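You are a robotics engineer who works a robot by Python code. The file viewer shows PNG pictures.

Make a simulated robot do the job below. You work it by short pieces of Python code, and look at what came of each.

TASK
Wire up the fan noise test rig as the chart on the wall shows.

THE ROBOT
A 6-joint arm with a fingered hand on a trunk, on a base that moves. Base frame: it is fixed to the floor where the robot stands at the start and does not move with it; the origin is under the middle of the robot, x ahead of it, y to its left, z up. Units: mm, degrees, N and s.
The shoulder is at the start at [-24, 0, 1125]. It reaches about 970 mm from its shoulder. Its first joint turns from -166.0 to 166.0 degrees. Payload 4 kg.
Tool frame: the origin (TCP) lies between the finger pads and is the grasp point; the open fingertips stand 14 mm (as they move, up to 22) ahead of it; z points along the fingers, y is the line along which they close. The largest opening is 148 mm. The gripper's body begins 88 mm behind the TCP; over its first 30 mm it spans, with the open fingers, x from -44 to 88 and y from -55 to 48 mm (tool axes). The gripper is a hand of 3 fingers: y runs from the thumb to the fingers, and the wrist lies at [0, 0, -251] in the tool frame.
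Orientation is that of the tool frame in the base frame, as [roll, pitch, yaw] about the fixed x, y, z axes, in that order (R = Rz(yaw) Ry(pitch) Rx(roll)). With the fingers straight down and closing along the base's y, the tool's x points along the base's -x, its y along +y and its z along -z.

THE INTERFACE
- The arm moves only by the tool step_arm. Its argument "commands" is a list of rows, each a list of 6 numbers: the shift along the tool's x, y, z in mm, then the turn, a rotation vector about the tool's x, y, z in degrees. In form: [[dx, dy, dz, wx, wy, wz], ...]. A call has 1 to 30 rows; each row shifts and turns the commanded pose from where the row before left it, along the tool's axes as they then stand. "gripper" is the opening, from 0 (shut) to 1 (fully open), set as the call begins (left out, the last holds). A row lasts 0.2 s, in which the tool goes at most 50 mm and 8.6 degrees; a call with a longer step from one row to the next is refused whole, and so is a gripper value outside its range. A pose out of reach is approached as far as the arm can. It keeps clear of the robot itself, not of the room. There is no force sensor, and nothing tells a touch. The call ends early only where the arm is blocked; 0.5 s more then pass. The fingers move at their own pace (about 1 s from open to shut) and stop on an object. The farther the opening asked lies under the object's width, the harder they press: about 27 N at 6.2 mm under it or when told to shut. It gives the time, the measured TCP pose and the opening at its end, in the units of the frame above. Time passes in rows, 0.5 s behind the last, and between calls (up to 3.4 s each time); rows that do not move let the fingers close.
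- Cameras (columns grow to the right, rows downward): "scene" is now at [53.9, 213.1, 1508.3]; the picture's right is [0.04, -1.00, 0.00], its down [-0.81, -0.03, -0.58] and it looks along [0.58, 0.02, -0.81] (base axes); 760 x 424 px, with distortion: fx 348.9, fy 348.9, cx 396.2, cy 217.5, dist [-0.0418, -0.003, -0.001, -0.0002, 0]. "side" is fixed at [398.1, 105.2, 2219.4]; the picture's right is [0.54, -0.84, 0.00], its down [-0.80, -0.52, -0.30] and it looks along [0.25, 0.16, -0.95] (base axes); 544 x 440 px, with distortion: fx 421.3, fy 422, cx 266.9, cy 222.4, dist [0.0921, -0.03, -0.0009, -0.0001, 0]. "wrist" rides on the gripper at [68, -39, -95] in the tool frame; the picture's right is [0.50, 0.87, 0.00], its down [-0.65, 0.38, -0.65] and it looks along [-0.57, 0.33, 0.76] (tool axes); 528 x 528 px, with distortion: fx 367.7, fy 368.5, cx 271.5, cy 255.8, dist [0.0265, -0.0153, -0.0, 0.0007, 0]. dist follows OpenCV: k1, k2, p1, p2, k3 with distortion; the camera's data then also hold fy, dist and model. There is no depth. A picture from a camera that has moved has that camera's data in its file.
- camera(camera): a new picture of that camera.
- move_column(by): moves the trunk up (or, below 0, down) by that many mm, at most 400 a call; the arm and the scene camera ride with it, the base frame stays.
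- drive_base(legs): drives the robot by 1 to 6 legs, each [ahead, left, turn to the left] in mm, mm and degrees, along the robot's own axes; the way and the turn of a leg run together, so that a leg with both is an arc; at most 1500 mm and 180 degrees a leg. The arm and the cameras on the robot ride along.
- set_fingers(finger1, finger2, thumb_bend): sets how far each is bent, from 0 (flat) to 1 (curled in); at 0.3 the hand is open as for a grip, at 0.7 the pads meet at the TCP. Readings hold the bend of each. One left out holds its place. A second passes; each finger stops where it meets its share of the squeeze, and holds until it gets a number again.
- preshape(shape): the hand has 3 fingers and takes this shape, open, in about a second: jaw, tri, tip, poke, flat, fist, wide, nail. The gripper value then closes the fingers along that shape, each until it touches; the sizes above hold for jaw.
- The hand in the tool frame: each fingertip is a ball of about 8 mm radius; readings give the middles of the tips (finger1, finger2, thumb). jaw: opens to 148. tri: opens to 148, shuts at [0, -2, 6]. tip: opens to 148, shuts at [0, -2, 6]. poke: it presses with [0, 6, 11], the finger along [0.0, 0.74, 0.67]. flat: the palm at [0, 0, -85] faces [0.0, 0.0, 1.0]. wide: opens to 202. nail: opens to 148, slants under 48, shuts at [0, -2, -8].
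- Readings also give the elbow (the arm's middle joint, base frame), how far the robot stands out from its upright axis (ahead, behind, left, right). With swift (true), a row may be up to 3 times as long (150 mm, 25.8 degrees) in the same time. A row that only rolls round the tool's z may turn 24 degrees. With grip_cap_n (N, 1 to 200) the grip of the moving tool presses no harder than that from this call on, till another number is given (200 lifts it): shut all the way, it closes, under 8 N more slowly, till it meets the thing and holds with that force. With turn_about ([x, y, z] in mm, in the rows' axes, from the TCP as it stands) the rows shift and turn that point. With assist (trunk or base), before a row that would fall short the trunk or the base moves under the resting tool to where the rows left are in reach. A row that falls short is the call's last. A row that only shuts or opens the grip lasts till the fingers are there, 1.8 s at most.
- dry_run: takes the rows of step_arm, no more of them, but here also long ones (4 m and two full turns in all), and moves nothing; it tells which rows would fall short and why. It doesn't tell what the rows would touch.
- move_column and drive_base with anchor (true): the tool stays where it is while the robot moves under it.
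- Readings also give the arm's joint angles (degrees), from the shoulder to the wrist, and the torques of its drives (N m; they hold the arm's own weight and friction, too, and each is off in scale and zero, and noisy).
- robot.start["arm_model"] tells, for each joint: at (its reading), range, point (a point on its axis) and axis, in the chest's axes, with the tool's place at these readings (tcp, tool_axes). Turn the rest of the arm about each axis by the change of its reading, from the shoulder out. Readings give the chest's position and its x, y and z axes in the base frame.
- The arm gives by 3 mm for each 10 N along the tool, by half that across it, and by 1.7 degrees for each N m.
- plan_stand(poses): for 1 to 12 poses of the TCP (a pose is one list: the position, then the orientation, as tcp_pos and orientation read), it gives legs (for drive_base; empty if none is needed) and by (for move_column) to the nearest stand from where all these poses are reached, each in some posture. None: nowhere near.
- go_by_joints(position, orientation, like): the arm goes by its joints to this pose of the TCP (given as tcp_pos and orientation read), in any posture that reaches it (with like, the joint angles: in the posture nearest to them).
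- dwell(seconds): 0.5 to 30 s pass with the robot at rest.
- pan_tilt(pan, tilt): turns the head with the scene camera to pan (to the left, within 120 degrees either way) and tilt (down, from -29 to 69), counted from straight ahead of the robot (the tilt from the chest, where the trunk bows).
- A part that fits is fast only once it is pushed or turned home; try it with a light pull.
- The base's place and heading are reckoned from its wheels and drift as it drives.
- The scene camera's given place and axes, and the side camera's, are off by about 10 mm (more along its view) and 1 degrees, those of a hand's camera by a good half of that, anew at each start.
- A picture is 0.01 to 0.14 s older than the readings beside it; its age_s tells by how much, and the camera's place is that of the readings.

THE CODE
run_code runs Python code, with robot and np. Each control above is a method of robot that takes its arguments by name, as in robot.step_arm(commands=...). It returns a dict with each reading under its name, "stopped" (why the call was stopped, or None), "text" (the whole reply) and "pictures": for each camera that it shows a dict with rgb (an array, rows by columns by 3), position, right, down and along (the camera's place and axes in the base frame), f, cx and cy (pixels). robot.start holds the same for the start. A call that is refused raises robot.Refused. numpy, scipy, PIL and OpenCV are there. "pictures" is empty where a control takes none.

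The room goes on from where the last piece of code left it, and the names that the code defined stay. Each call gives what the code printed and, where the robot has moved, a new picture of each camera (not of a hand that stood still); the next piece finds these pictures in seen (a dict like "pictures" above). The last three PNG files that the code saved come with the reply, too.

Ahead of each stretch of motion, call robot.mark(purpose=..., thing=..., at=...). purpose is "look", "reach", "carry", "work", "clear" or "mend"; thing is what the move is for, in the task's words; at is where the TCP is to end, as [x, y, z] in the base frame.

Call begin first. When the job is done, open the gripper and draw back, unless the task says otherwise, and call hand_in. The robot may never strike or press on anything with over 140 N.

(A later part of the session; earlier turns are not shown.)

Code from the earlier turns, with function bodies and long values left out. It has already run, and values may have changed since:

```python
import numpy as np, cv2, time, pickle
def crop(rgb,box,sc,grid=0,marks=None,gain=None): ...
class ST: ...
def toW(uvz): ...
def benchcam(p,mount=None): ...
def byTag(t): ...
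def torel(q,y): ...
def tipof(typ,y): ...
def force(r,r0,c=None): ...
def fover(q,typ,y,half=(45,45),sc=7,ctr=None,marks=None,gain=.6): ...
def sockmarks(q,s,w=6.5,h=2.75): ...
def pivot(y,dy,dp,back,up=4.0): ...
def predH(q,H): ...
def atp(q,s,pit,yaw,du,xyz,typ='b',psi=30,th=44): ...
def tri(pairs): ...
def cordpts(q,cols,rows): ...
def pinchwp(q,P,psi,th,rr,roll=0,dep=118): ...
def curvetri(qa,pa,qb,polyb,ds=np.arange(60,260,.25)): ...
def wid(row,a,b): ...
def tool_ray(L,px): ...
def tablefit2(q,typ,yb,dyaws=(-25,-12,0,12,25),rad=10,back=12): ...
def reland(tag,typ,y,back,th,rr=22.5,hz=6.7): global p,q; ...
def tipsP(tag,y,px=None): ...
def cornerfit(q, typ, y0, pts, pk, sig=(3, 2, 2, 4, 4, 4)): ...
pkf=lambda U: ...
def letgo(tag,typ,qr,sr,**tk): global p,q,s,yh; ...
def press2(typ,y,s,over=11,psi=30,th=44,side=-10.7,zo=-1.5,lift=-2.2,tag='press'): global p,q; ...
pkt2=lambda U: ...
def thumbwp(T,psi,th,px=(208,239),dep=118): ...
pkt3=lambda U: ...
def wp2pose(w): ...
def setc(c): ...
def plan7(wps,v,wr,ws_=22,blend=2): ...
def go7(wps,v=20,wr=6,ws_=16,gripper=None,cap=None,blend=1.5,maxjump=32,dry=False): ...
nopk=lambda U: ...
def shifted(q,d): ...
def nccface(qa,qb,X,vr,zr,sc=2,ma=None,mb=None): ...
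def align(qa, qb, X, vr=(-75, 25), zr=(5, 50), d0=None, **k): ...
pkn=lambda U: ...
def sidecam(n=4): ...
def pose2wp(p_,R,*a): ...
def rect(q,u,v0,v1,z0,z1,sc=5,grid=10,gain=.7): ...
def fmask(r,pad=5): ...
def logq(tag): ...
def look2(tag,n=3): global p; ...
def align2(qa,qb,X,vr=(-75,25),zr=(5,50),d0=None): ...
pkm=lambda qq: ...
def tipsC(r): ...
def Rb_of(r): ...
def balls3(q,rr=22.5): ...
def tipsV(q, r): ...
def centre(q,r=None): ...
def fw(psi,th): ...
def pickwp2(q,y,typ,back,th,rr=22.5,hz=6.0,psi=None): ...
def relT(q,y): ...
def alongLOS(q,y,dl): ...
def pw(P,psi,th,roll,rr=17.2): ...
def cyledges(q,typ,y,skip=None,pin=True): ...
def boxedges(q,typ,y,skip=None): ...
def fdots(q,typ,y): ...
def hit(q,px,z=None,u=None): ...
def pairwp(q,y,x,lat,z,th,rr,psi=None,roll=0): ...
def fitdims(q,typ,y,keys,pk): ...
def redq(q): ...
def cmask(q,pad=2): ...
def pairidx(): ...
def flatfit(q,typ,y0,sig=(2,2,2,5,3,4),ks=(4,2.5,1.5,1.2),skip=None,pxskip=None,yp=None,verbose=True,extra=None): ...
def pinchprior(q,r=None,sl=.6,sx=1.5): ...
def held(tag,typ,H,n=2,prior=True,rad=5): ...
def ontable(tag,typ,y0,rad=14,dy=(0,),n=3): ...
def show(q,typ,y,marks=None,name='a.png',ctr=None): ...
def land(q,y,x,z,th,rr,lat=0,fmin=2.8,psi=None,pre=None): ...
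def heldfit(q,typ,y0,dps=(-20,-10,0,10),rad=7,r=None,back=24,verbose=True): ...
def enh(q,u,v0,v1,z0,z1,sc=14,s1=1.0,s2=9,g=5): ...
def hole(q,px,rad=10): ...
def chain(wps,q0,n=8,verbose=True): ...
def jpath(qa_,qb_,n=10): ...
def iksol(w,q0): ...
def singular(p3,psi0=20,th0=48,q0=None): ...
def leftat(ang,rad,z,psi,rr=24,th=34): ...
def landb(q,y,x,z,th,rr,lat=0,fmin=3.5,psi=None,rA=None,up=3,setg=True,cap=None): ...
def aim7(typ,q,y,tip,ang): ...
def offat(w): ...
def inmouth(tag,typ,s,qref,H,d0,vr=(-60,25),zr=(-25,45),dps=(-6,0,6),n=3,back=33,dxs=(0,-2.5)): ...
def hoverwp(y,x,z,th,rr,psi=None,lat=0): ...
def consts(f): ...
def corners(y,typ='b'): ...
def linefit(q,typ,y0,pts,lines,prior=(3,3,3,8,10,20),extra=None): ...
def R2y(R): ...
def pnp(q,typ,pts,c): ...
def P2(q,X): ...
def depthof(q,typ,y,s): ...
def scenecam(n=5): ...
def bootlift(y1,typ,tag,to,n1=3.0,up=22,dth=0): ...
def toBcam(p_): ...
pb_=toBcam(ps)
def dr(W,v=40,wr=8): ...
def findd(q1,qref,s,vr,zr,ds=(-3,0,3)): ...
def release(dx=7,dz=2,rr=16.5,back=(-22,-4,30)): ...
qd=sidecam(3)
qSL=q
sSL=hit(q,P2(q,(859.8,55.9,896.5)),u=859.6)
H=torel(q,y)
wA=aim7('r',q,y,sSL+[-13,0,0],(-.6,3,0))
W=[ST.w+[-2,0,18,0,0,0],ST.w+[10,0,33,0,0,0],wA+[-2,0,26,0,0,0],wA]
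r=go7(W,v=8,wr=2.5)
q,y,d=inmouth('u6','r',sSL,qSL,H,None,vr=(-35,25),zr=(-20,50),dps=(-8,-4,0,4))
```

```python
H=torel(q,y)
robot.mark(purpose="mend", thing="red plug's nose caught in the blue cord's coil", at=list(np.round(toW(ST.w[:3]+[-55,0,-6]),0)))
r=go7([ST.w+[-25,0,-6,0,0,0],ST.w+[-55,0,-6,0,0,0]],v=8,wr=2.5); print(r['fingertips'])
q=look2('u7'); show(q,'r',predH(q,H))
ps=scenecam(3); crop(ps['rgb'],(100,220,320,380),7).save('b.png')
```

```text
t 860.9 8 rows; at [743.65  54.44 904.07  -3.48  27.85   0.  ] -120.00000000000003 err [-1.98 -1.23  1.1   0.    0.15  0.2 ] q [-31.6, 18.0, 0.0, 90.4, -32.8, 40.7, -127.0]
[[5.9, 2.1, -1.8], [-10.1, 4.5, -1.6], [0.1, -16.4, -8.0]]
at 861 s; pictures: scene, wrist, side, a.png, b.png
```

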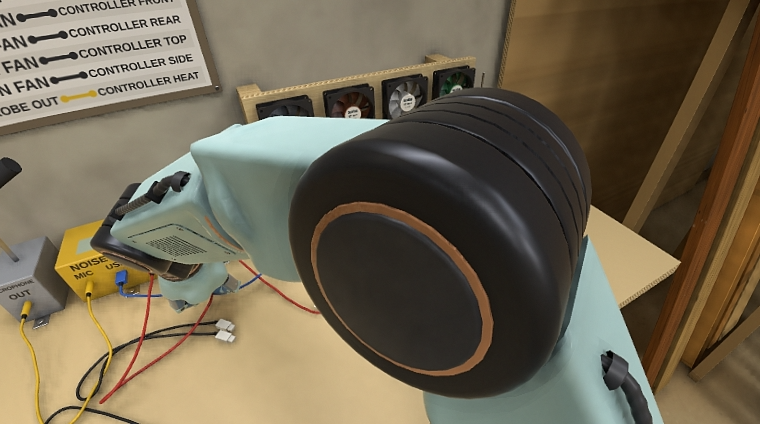

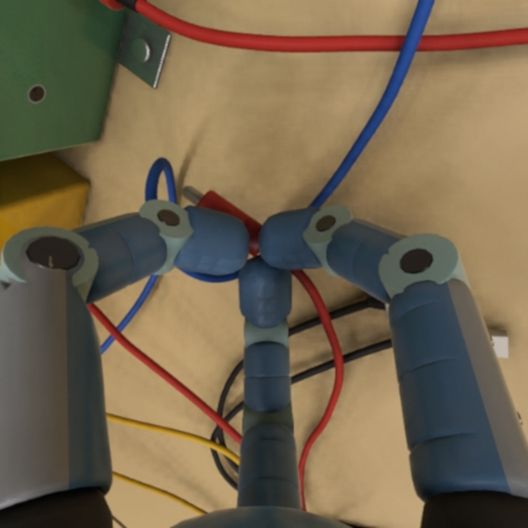

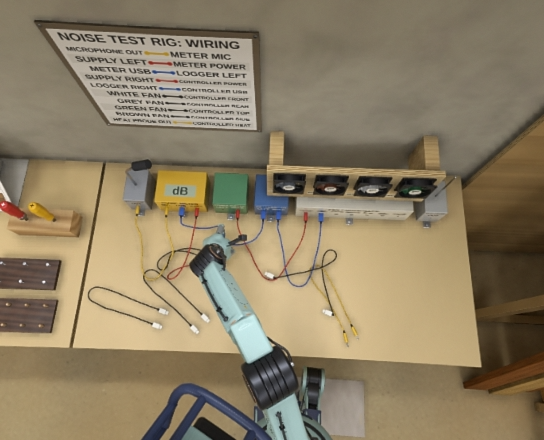

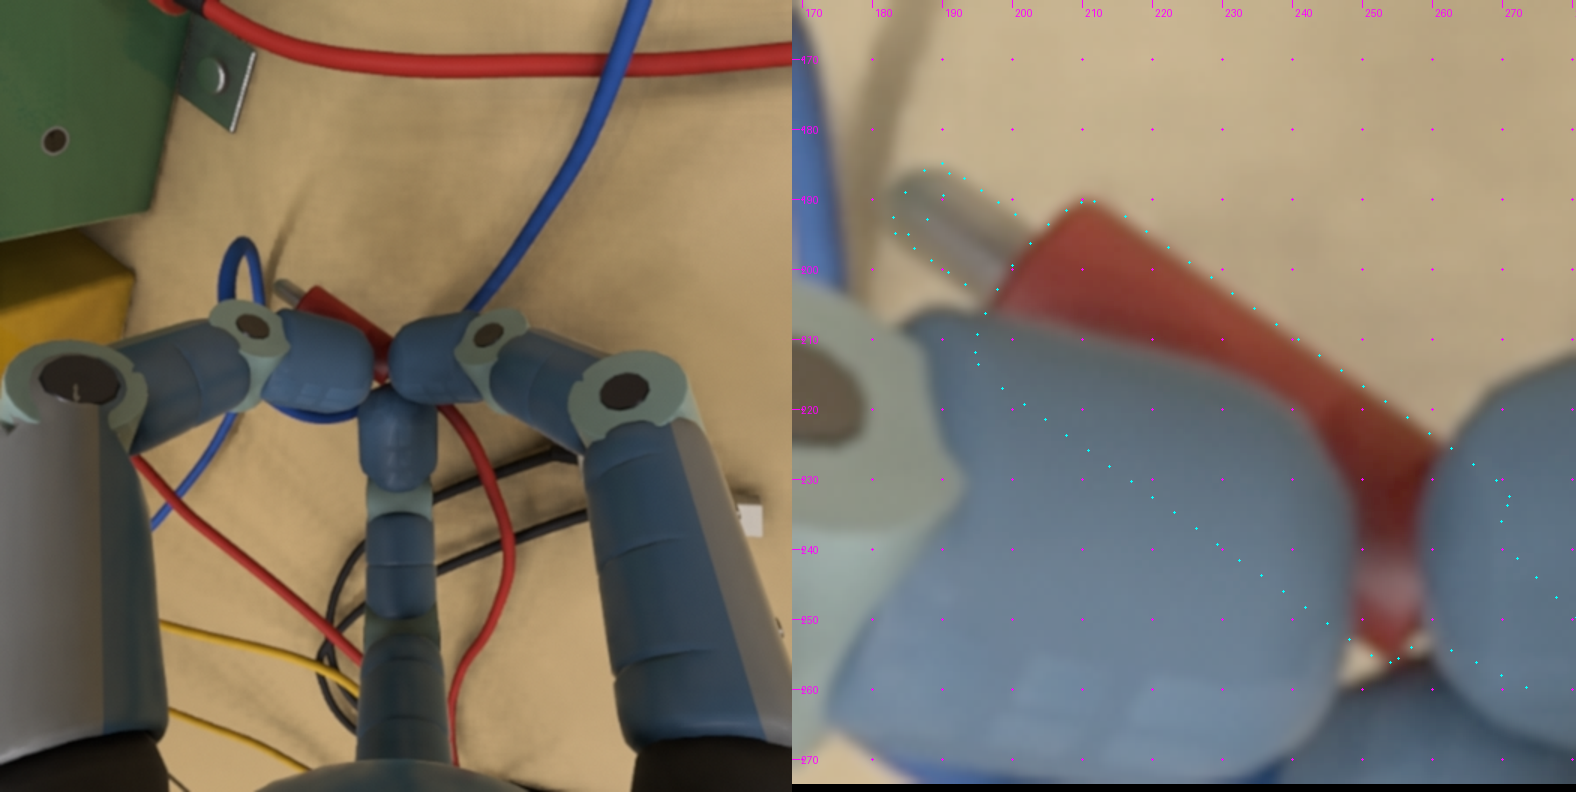

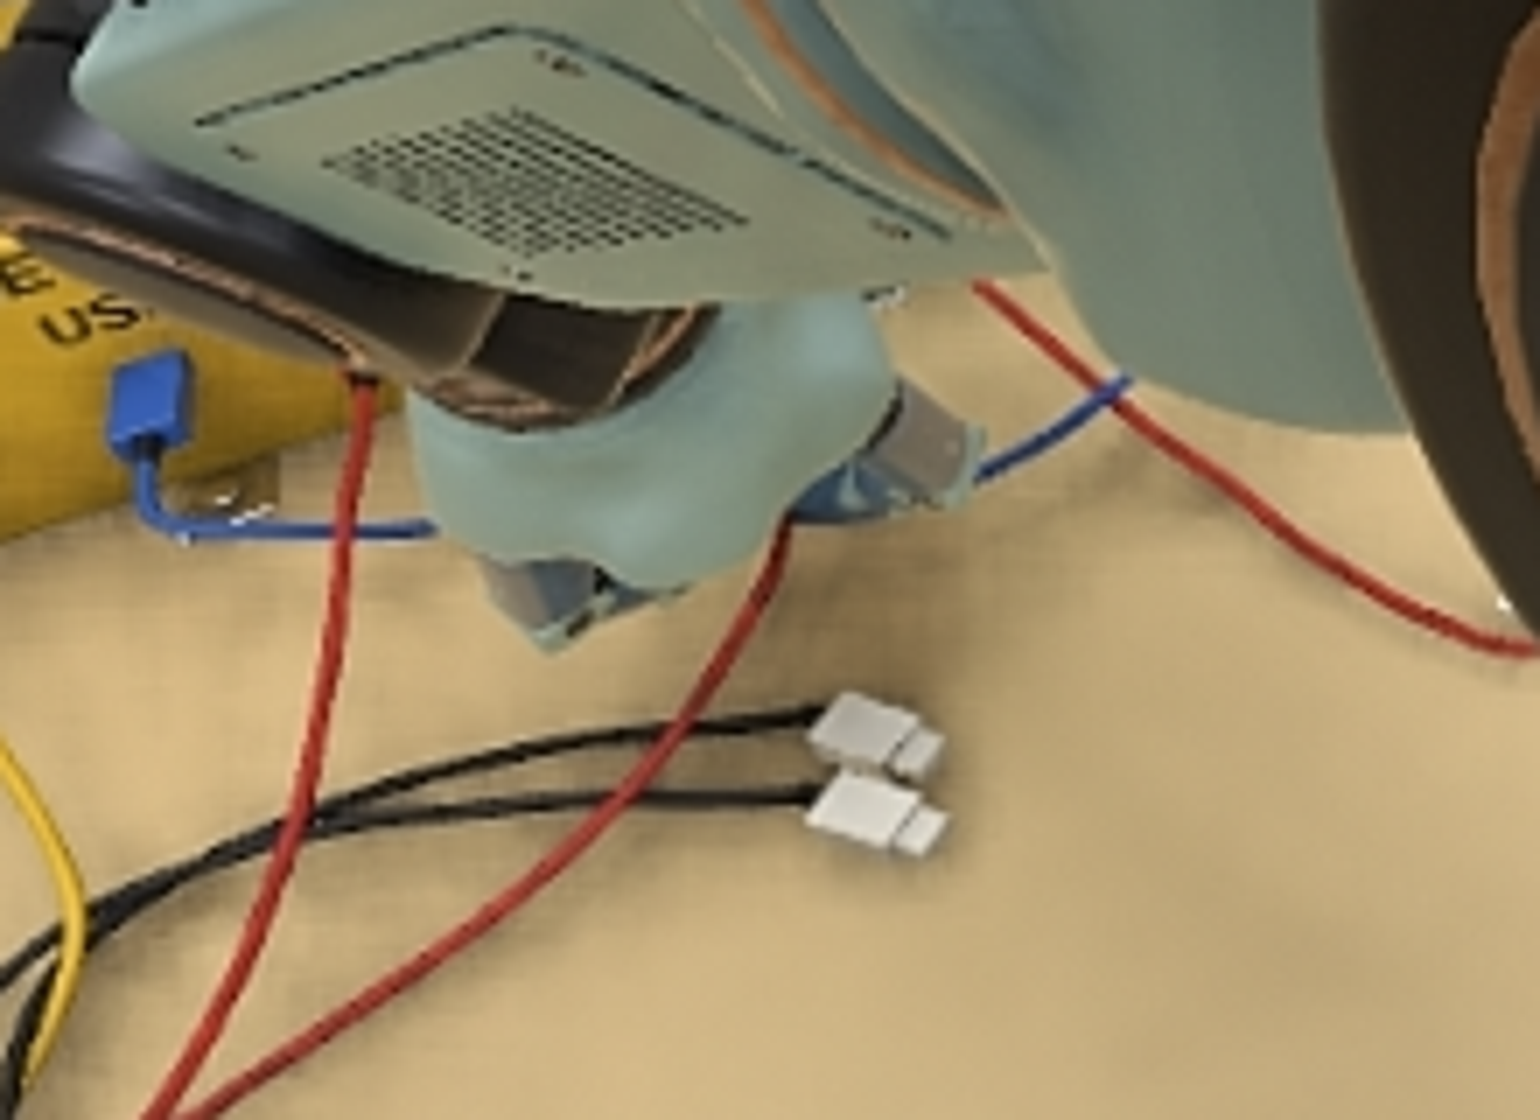

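```python
wA=ST.w.copy(); wA[:3]=[800.5,54.3,910.5]
robot.mark(purpose="carry", thing="second red cable's other plug to SUPPLY LEFT", at=list(np.round(toW(wA[:3]),0)))
W=[ST.w+[-10,-4,22,0,0,0],ST.w+[-4,-4,52,0,0,0],wA+[-12,0,50,0,0,0],wA+[0,0,30,0,0,0],wA]
r=go7(W,v=10,wr=2.5); print(r['fingertips']); rB=r
q,y,d=inmouth('u8','r',sSL,qSL,H,d,vr=(-35,25),zr=(-20,50),dps=(-8,-4,0,4))
show(q,'r',y,marks=sockmarks(q,sSL,3,3))
```

```text
t 864.7 17 rows; at [800.5   54.3  910.5   -3.48  27.85   0.  ] -120.00000000000003 err [-2.01  0.1   0.86  0.1   0.15  0.1 ] q [-28.8, 24.9, 0.0, 76.7, -27.3, 45.3, -135.4]
[[5.9, 2.1, -1.8], [-10.1, 4.5, -1.6], [0.1, -16.4, -8.0]]
align [ 0.12 -0.99  1.07] ncc 0.955
plug [ 2.17 -0.35  0.38] tip-socket [-14.51   0.14  -0.22] score 41.5 [[-34.5, -7.8, 3.1], [-35.0, 8.3, 1.7], [-20.7, -3.3, 17.3]] [  5.9   2.1  -1.8 -10.1   4.5  -1.6   0.1 -16.4  -8. ]
at 865 s; pictures: scene, wrist, side, a.png
```

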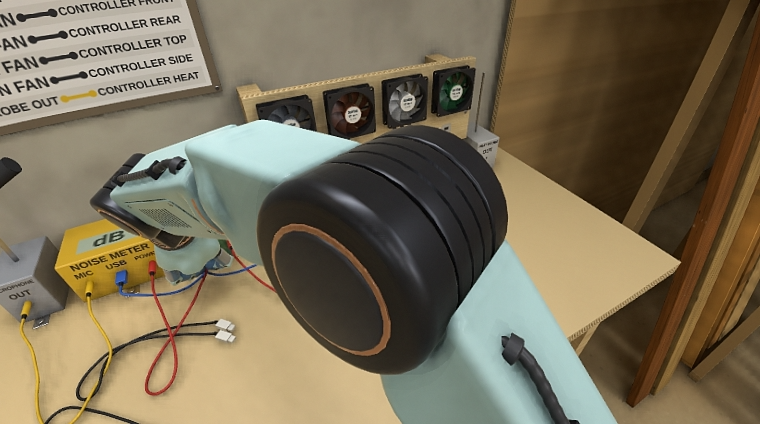

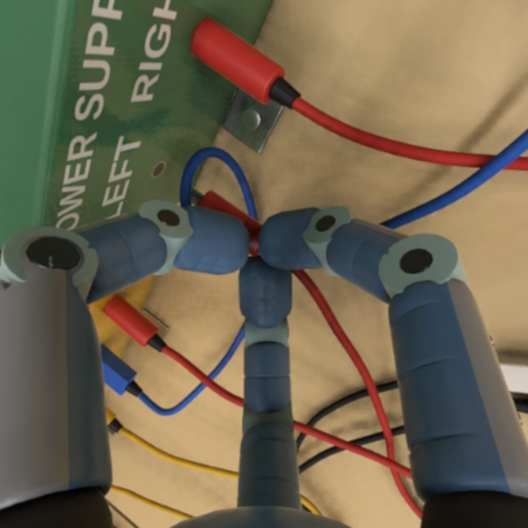

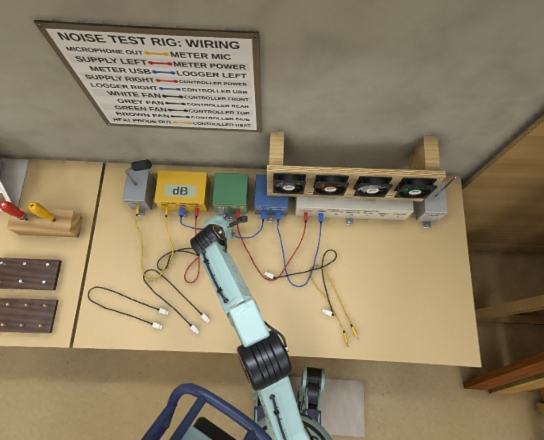

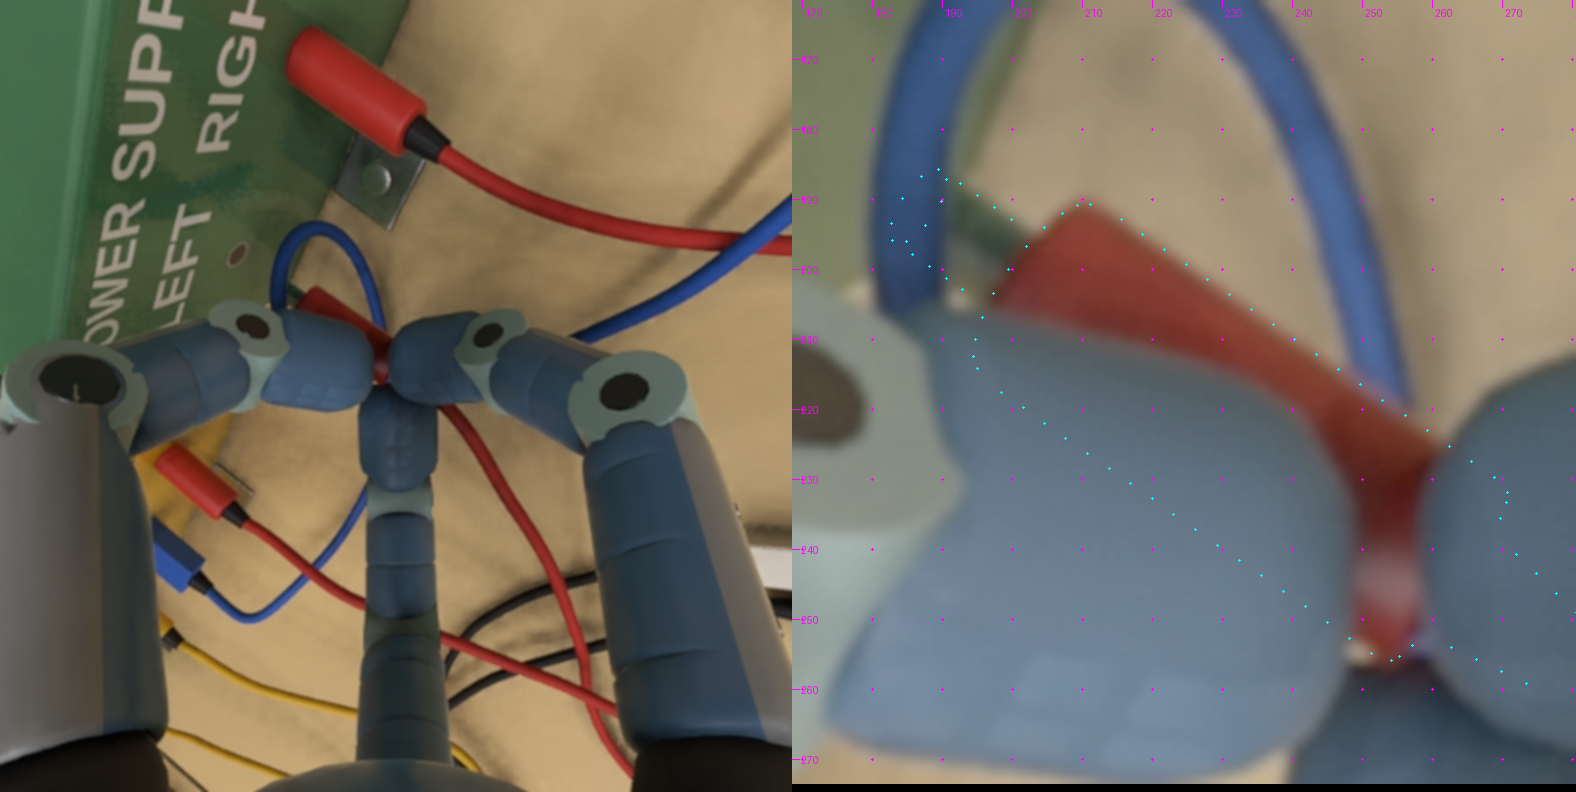

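```python
def tri2(c1,p1,c2,p2):
    d1=(p1-c1)/np.linalg.norm(p1-c1); d2=(p2-c2)/np.linalg.norm(p2-c2)
    t=np.linalg.lstsq(np.c_[d1,-d2],c2-c1,rcond=None)[0]; return c1+t[0]*d1,c2+t[1]*d2
p1=hit(pb_,(196,275),z=860); c1=pb_['position']
for p2 in [(783,80,860.),(770,77,860.),(785,95,860.)]:
    print(np.round(tri2(c1,p1,np.array(qd['position']),np.array(p2)),0))
p1=hit(pb_,(220,301),z=860)
print('low bend',np.round(tri2(c1,p1,np.array(qd['position']),np.array((705,50,860.))),0))
o=byTag('t11'); print(o['pics'].keys() if isinstance(o['pics'],dict) else type(o['pics']))
ps=scenecam(3); crop(ps['rgb'],(100,220,320,380),7).save('b.png')
qd=sidecam(4); crop(qd['rgb'],(160,190,290,290),10).save('a.png')
```

```text
[[771.  82. 901.]
 [772.  75. 900.]]
[[754.  79. 916.]
 [755.  70. 915.]]
[[775.  83. 897.]
 [774.  89. 898.]]
low bend [[695.  55. 900.]
 [696.  46. 899.]]
dict_keys(['wrist'])
at 865 s; pictures: b.png, a.png
```

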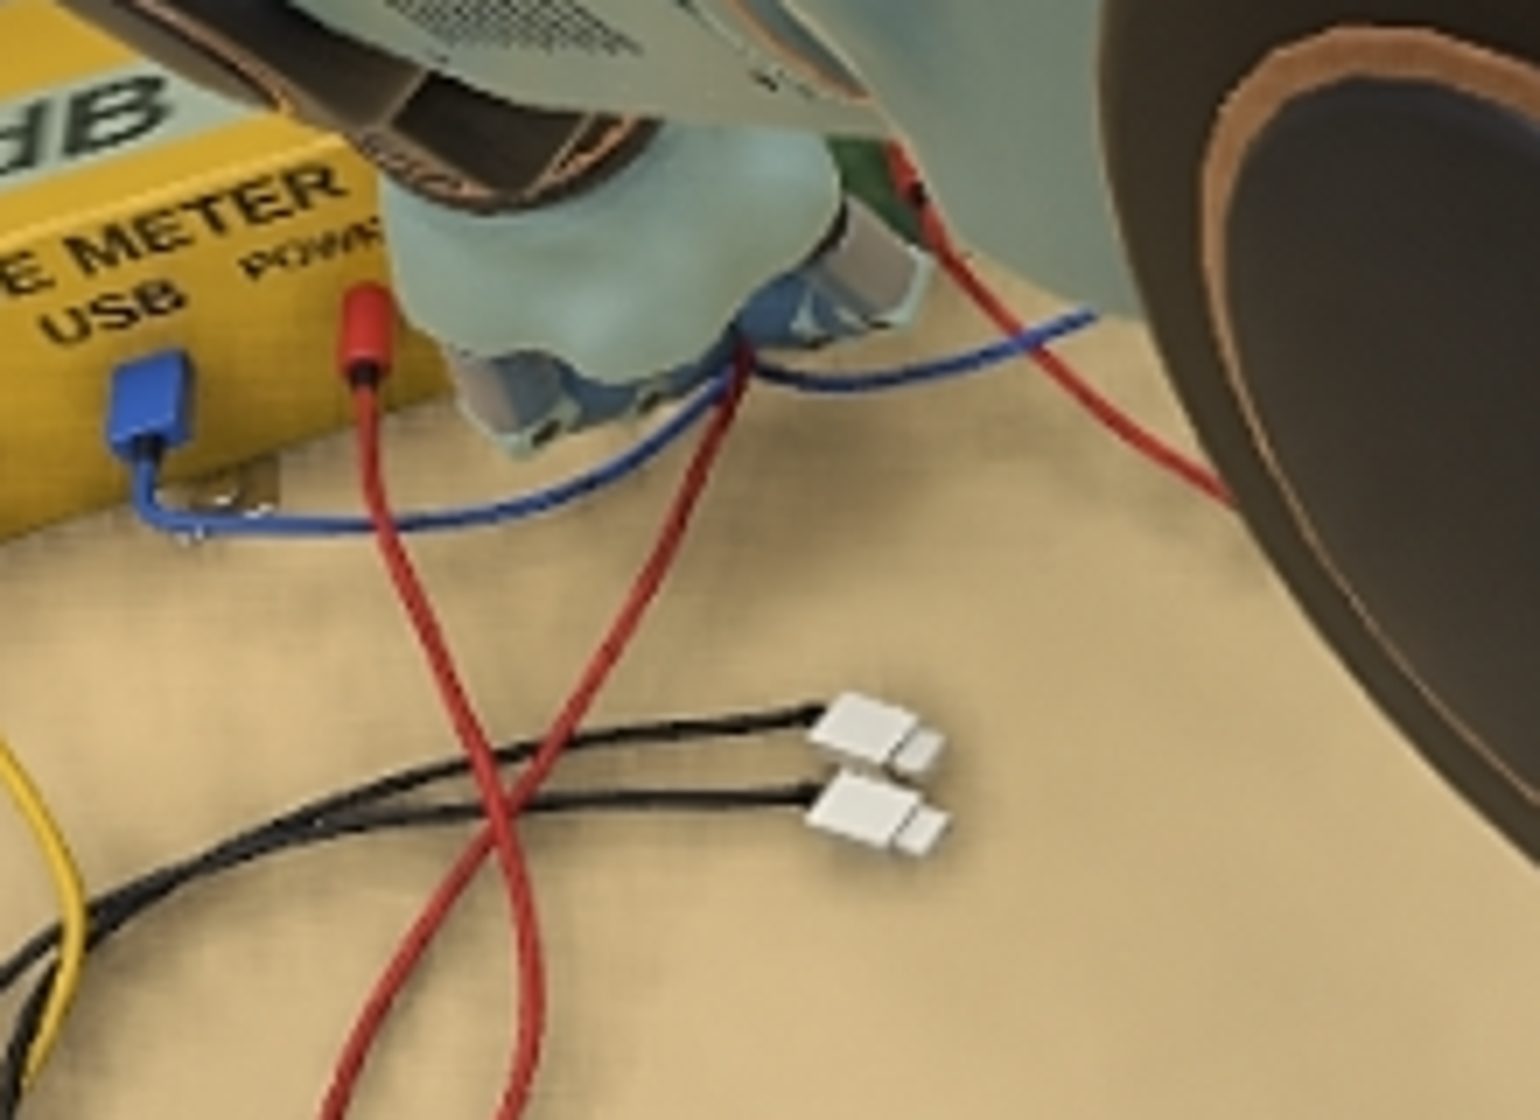

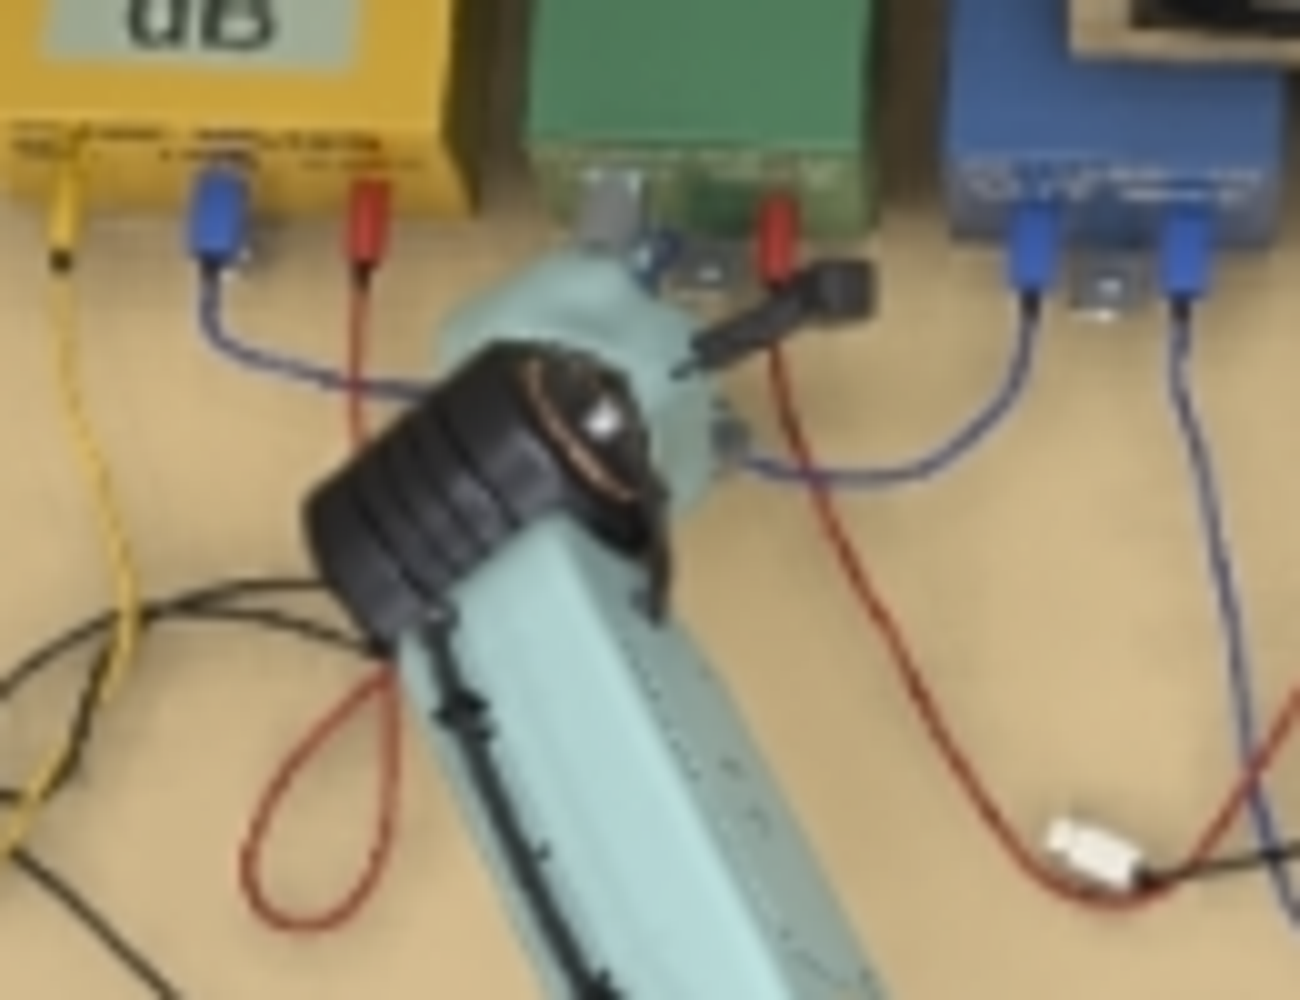

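```python
from scipy.ndimage import map_coordinates
def blueness(rgb): 
    f=rgb.astype(float); return f[...,2]-f[...,0]
def width(q,p,t,half=12):
    t=np.array(t,float); t/=np.linalg.norm(t); n=np.array([-t[1],t[0]]); s=np.arange(-half,half+.01,.1); B=blueness(q['rgb'])
    pr=np.mean([map_coordinates(B,[p[1]+s*n[1]+k*t[1],p[0]+s*n[0]+k*t[0]],order=1) for k in (-2,-1,0,1,2)],0)
    m=pr.argmax(); L=(pr[m-8:m+8].mean()+pr[:15].mean())/2; Rr=(pr[m-8:m+8].mean()+pr[-15:].mean())/2
    i=m
    while i>0 and pr[i]>L: i-=1
    j=m
    while j<len(s)-1 and pr[j]>Rr: j+=1
    return s[j]-s[i], np.array(p)+n*(s[i]+s[j])/2
def ray(q,px):
    X=hit(q,px,z=800); d=X-q['position']; return d/(d@q['along'])
o=byTag('n7'); qq=benchcam(o['pics']['wrist']) if False else None
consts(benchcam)
q8=look2('u9',n=5)
for p,t in [((187,195),(0,1)),((187,180),(.2,-1)),((195,160),(.7,-1)),((212,151),(1,0)),((232,163),(1,1)),((245,185),(.4,1)),((252,208),(.25,1)),((220,365),(-.7,1)),((190,398),(-1,1)),((150,402),(1,.8)),((420,212),(1,-.45)),((470,185),(1,-.7))]:
    w_,c_=width(q8,p,t); dd=ray(q8,c_)
    print(p,'w %.1f'%w_,np.round(c_,1),[np.round(q8['position']+dd*(368*D_/w_),0) for D_ in (3.7,4.0)])
print(np.round(tipof('r',y),1))
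```

```text
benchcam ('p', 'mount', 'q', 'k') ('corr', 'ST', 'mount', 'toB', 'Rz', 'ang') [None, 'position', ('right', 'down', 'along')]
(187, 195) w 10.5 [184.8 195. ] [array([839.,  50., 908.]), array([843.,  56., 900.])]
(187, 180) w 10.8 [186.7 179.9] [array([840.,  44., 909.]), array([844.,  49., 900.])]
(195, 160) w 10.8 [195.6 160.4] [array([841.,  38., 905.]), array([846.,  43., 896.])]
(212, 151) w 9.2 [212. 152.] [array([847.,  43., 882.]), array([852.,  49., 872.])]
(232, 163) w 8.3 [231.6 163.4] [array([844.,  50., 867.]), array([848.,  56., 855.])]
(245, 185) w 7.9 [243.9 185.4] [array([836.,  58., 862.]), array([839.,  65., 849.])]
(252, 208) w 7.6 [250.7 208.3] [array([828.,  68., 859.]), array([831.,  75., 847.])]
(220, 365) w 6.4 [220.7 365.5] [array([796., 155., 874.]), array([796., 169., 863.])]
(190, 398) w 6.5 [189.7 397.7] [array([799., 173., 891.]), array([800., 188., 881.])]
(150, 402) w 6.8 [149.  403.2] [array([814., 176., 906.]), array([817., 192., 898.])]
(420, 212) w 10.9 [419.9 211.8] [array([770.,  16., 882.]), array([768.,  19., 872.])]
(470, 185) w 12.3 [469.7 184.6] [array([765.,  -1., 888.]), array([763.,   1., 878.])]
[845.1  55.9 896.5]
at 865 s; pictures: none, as the robot has not moved
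```

```python
H=torel(q,y)
robot.mark(purpose="work", thing="second red cable's other plug into SUPPLY LEFT", at=list(np.round(toW(ST.w[:3]+[24,0,0]),0)))
r=go7([ST.w+[12.5,0,0,0,0,0]],v=3); print(r['fingertips'],force(r,rB)[0])
q,y,d=inmouth('u10','r',sSL,qSL,H,d,vr=(-35,25),zr=(-20,50),dps=(-4,0,4))
fover(q,'r',y,half=(55,55),sc=9,ctr=np.array([215,195]),marks=sockmarks(q,sSL,3,3)).save('a.png')
```

```text
t 866.1 6 rows; at [813.    54.3  910.5   -3.48  27.85   0.  ] -120.00000000000003 err [-3.17 -1.18  0.86  0.1   0.15  0.1 ] q [-28.1, 26.7, 0.0, 73.6, -26.3, 46.2, -137.1]
[[5.9, 2.1, -1.8], [-10.1, 4.5, -1.6], [0.1, -16.4, -8.0]] [-0.31 -0.04  0.48]
align [0.67 0.74 0.72] ncc 0.790
plug [1.98 0.18 0.38] tip-socket [-2.57 -0.75 -0.54] score 36.9 [[-34.3, -7.9, 3.2], [-34.9, 8.2, 1.8], [-20.4, -3.3, 17.3]] [  5.9   2.1  -1.8 -10.1   4.5  -1.6   0.1 -16.4  -8. ]
at 866 s; pictures: scene, wrist, side, a.png
```

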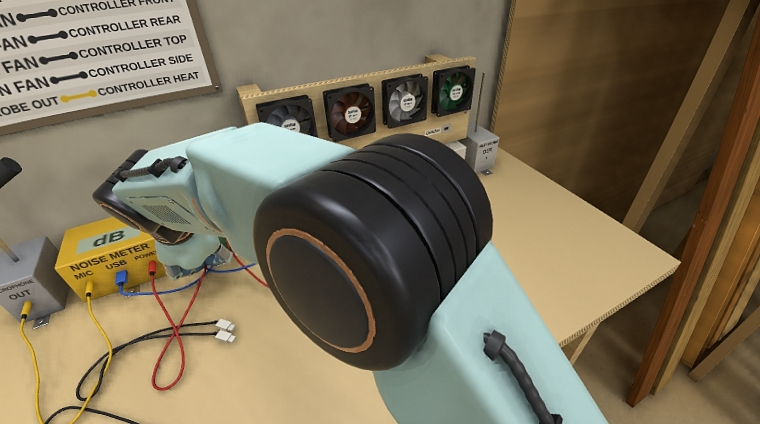

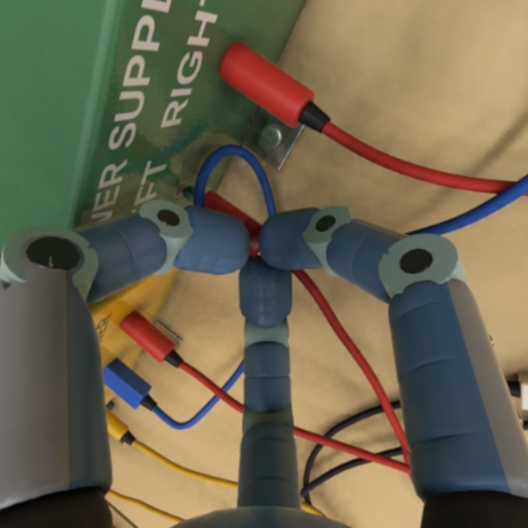

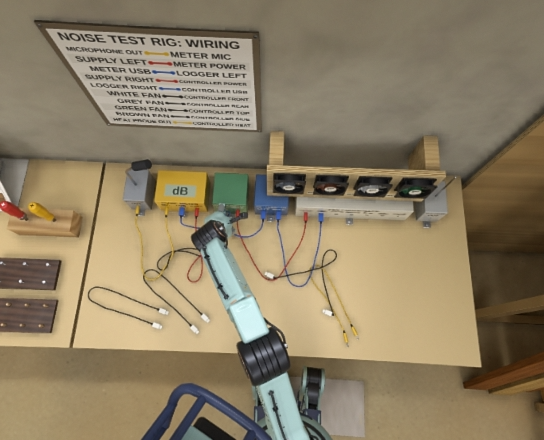

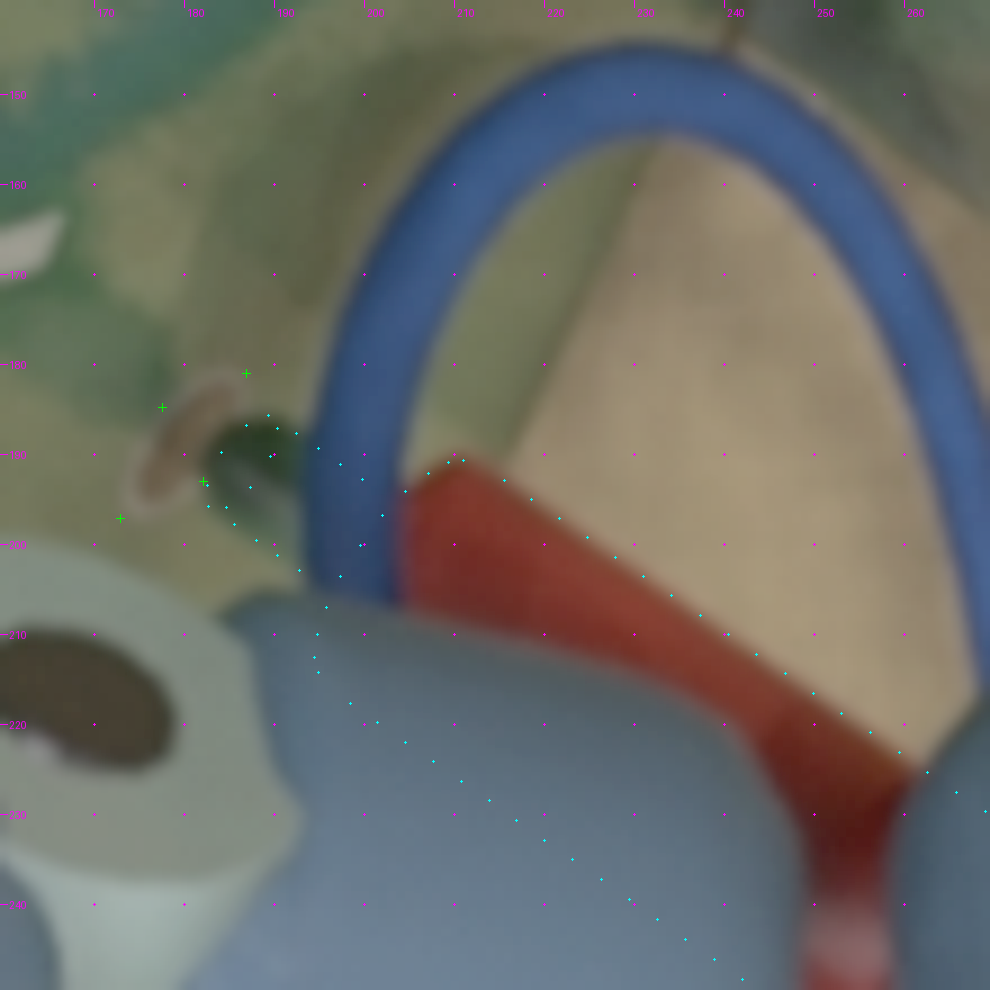

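```python
H=torel(q,y)
r=go7([ST.w+[2,0.7,0.4,0,0,0],ST.w+[6.5,0.7,0.5,0,0,0]],v=1.8); print(r['fingertips'],force(r,rB)[0])
q,y,d=inmouth('u11','r',sSL,qSL,H,d,vr=(-35,25),zr=(5,50),dps=(-4,0,4))
fover(q,'r',y,half=(55,55),sc=9,ctr=np.array([215,195]),marks=sockmarks(q,sSL,3,3)).save('a.png')
```

```text
t 867.5 5 rows; at [819.5   55.   911.    -3.48  27.85   0.  ] -120.00000000000003 err [-4.65 -1.85  0.16  0.1   0.15  0.1 ] q [-27.9, 27.6, 0.0, 71.7, -25.7, 47.1, -137.9]
[[6.8, 4.2, -1.1], [-8.7, 6.2, -1.9], [0.1, -16.4, -8.0]] [ 5.95 -0.08  1.19]
align [ 0.82 -1.18  0.93] ncc 0.924
plug [ 4.45 -2.44  0.25] tip-socket [ 1.91  0.76 -1.62] score 35.9 [[-34.7, -7.9, 2.5], [-34.7, 7.8, 2.2], [-19.7, -3.2, 18.9]] [  6.8   4.2  -1.1  -8.7   6.2  -1.9   0.1 -16.4  -8. ]
at 867 s; pictures: scene, wrist, side, a.png
```

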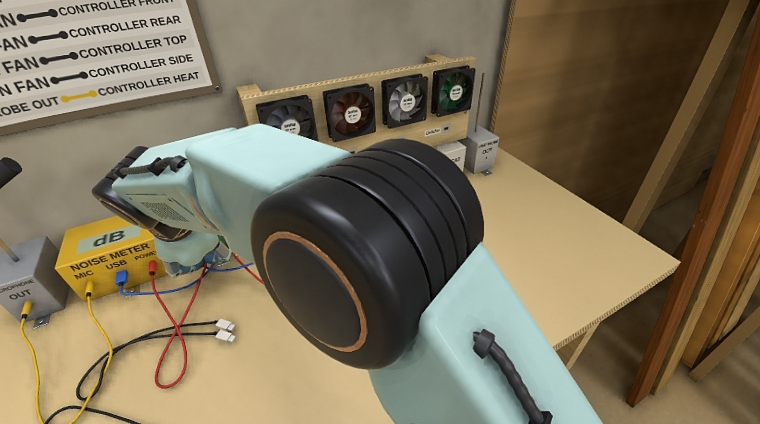

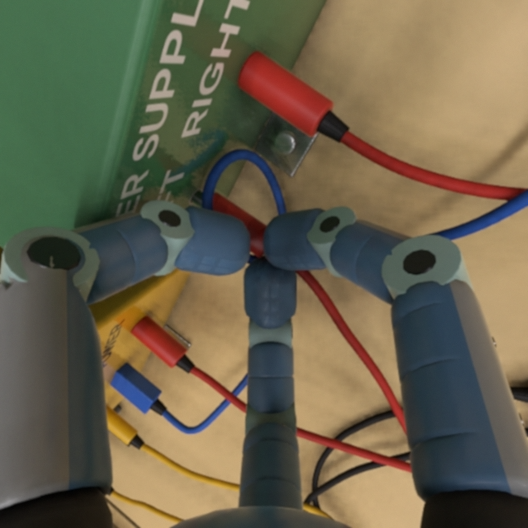

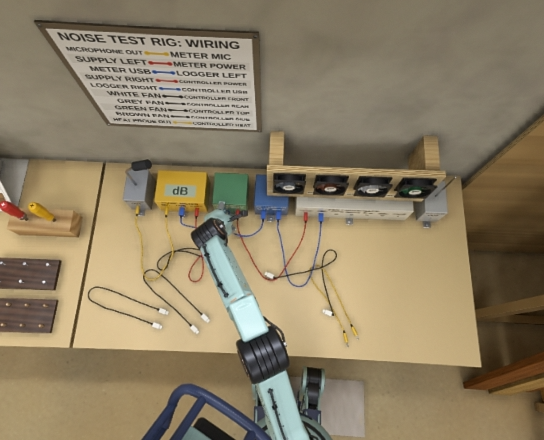

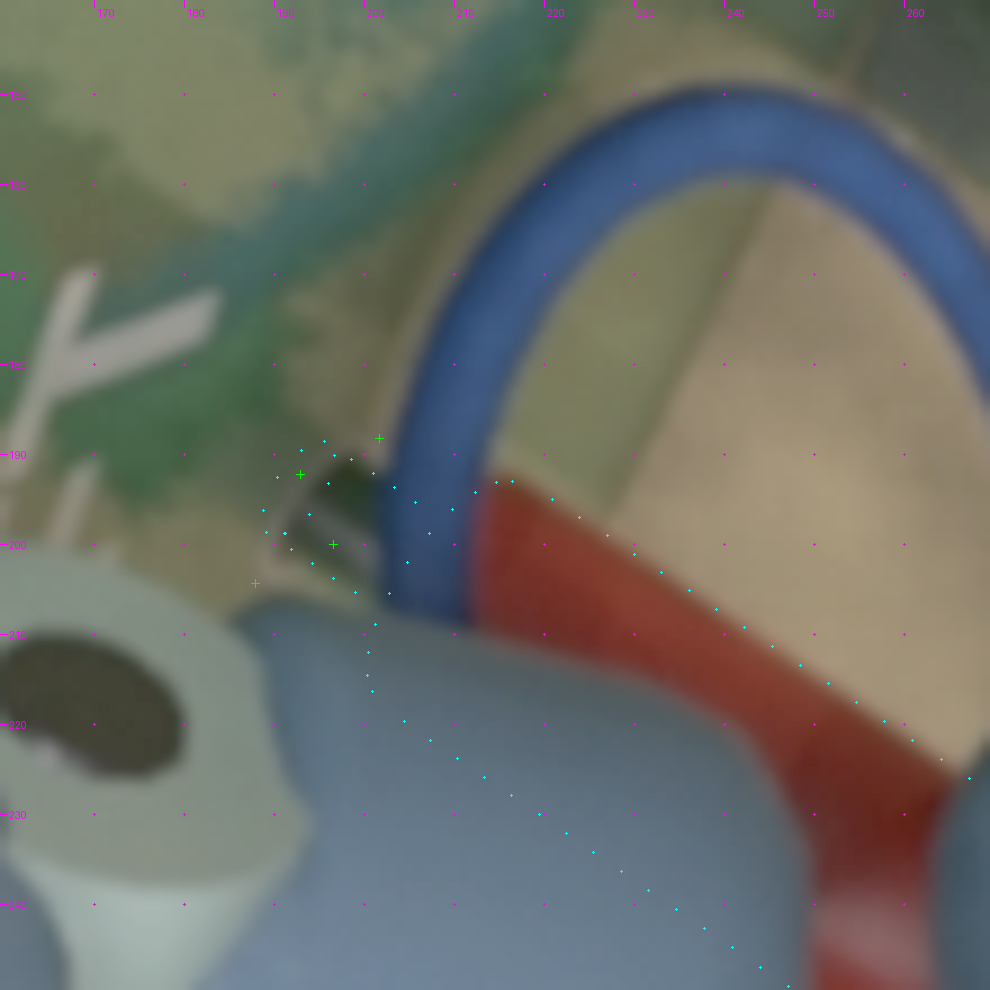

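```python
H=torel(q,y)
r=go7([ST.w+[3.0,1.6,1.3,0,10,0]],v=1.2,wr=1.8); print(r['fingertips'],force(r,rB)[0])
q1=look2('u12'); d=findd(q1,qSL,sSL,(-40,25),(5,50))
q,y,d=inmouth('u12','r',sSL,qSL,H,d,vr=(-40,25),zr=(5,50),dps=(-12,-6,0))
depthof(q,'r',y,sSL)
fover(q,'r',y,half=(55,55),sc=9,ctr=np.array([225,195]),marks=sockmarks(q,sSL,3,3)).save('a.png')
```

```text
t 869.2 7 rows; at [822.5   56.6  912.3   -3.48  37.85   0.  ] -120.00000000000003 err [-5.48  0.38  1.85  0.   -0.35  0.1 ] q [-29.7, 24.5, 0.0, 81.1, -41.8, 36.5, -122.3]
[[6.4, 5.1, -1.3], [-10.0, 6.3, -1.5], [0.1, -16.4, -8.0]] [8.6  0.24 1.13]
best (0.952, array([ 0.18, -1.28, -0.37]))
align [ 0.18 -1.28 -0.37] ncc 0.952
plug [-1.25  0.82 -0.99] tip-socket [ 3.81 -0.2   0.31] score 36.3 [[-33.0, -8.1, 3.3], [-33.4, 8.3, 3.0], [-19.5, -2.7, 21.6]] [  6.4   5.1  -1.3 -10.    6.3  -1.5   0.1 -16.4  -8. ]
gap to face 4.43  (dv 0.07 dz 0.05; LOS shift 0.2)
at 869 s; pictures: scene, wrist, side, a.png
```

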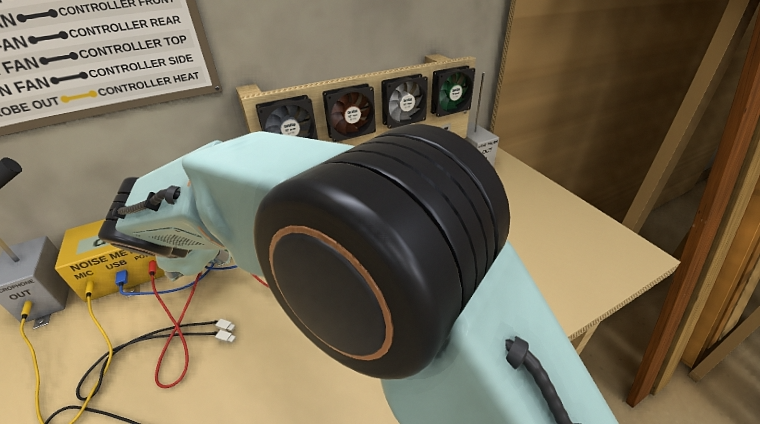

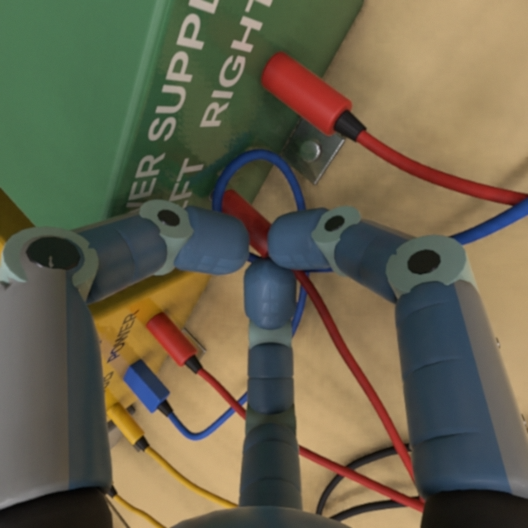

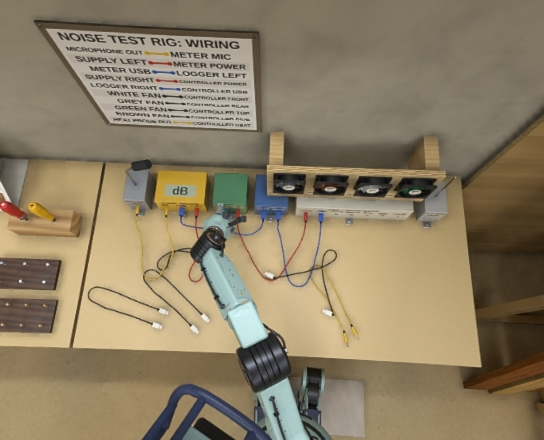

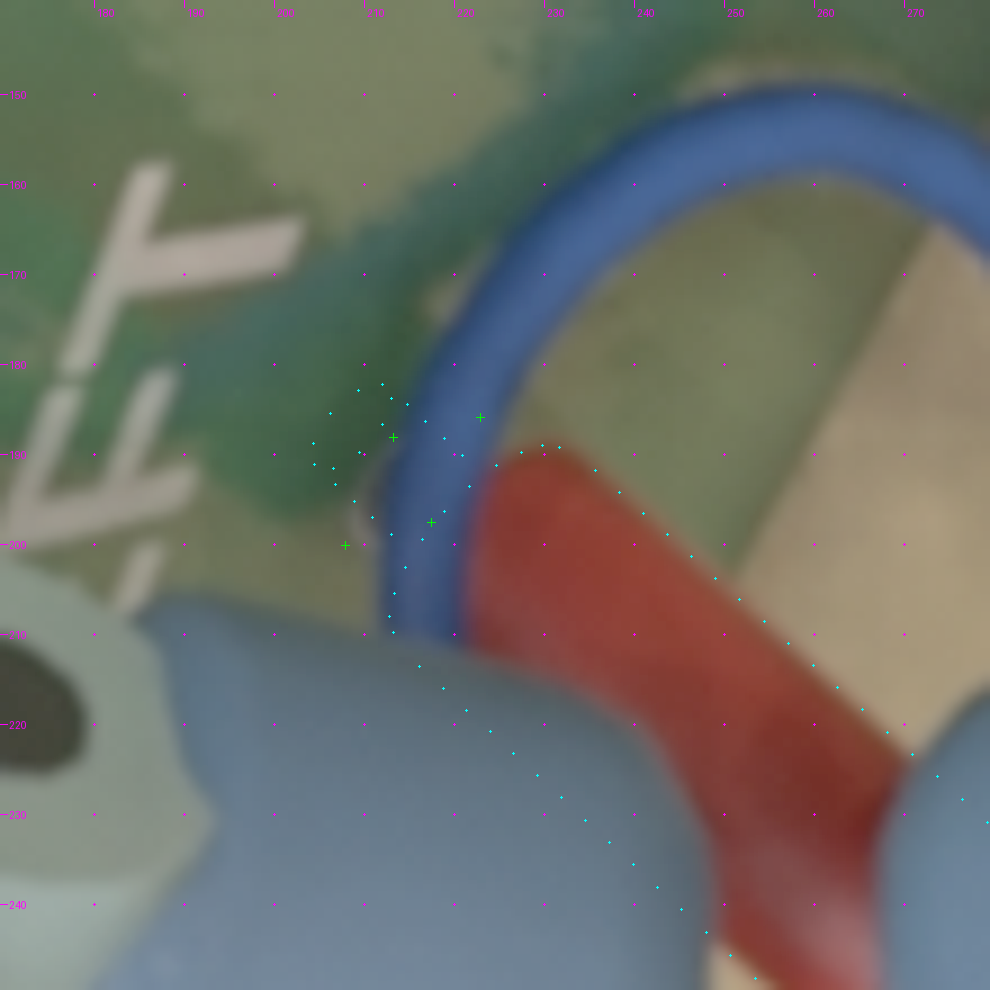

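```python
H=torel(q,y)
r=go7([ST.w+[6.0,0,2.5,0,4.5,0]],v=1.8,wr=1.4); print(r['fingertips'],force(r,rB)[0])
q1=look2('u13'); d=findd(q1,qSL,sSL,(-40,25),(5,50))
q,y,d=inmouth('u13','r',sSL,qSL,H,d,vr=(-40,25),zr=(5,50),dps=(-8,-4,0))
depthof(q,'r',y,sSL)
fover(q,'r',y,half=(55,55),sc=9,ctr=np.array([235,200]),marks=sockmarks(q,sSL,3,3)).save('a.png')
```

```text
t 870.5 5 rows; at [828.5   56.6  914.8   -3.48  42.35   0.  ] -120.00000000000003 err [-5.75 -1.29  0.45 -0.3  -0.45  0.2 ] q [-30.1, 24.0, 0.0, 83.9, -51.4, 33.2, -113.0]
[[6.7, 5.3, 0.0], [-9.8, 7.4, -1.7], [0.1, -16.4, -8.0]] [12.3  -0.54  1.47]
best (0.96, array([-0.3 , -0.47,  0.67]))
align [-0.25 -0.44  0.61] ncc 0.960
plug [ 1.72 -7.62 -1.06] tip-socket [ 9.05  1.7  -3.47] score 35.0 [[-32.6, -8.2, 2.1], [-33.7, 8.4, 2.2], [-24.0, -3.2, 24.0]] [  6.7   5.3   0.   -9.8   7.4  -1.7   0.1 -16.4  -8. ]
gap to face 0.36  (dv -0.08 dz -0.05; LOS shift -3.0)
at 870 s; pictures: scene, wrist, side, a.png
```

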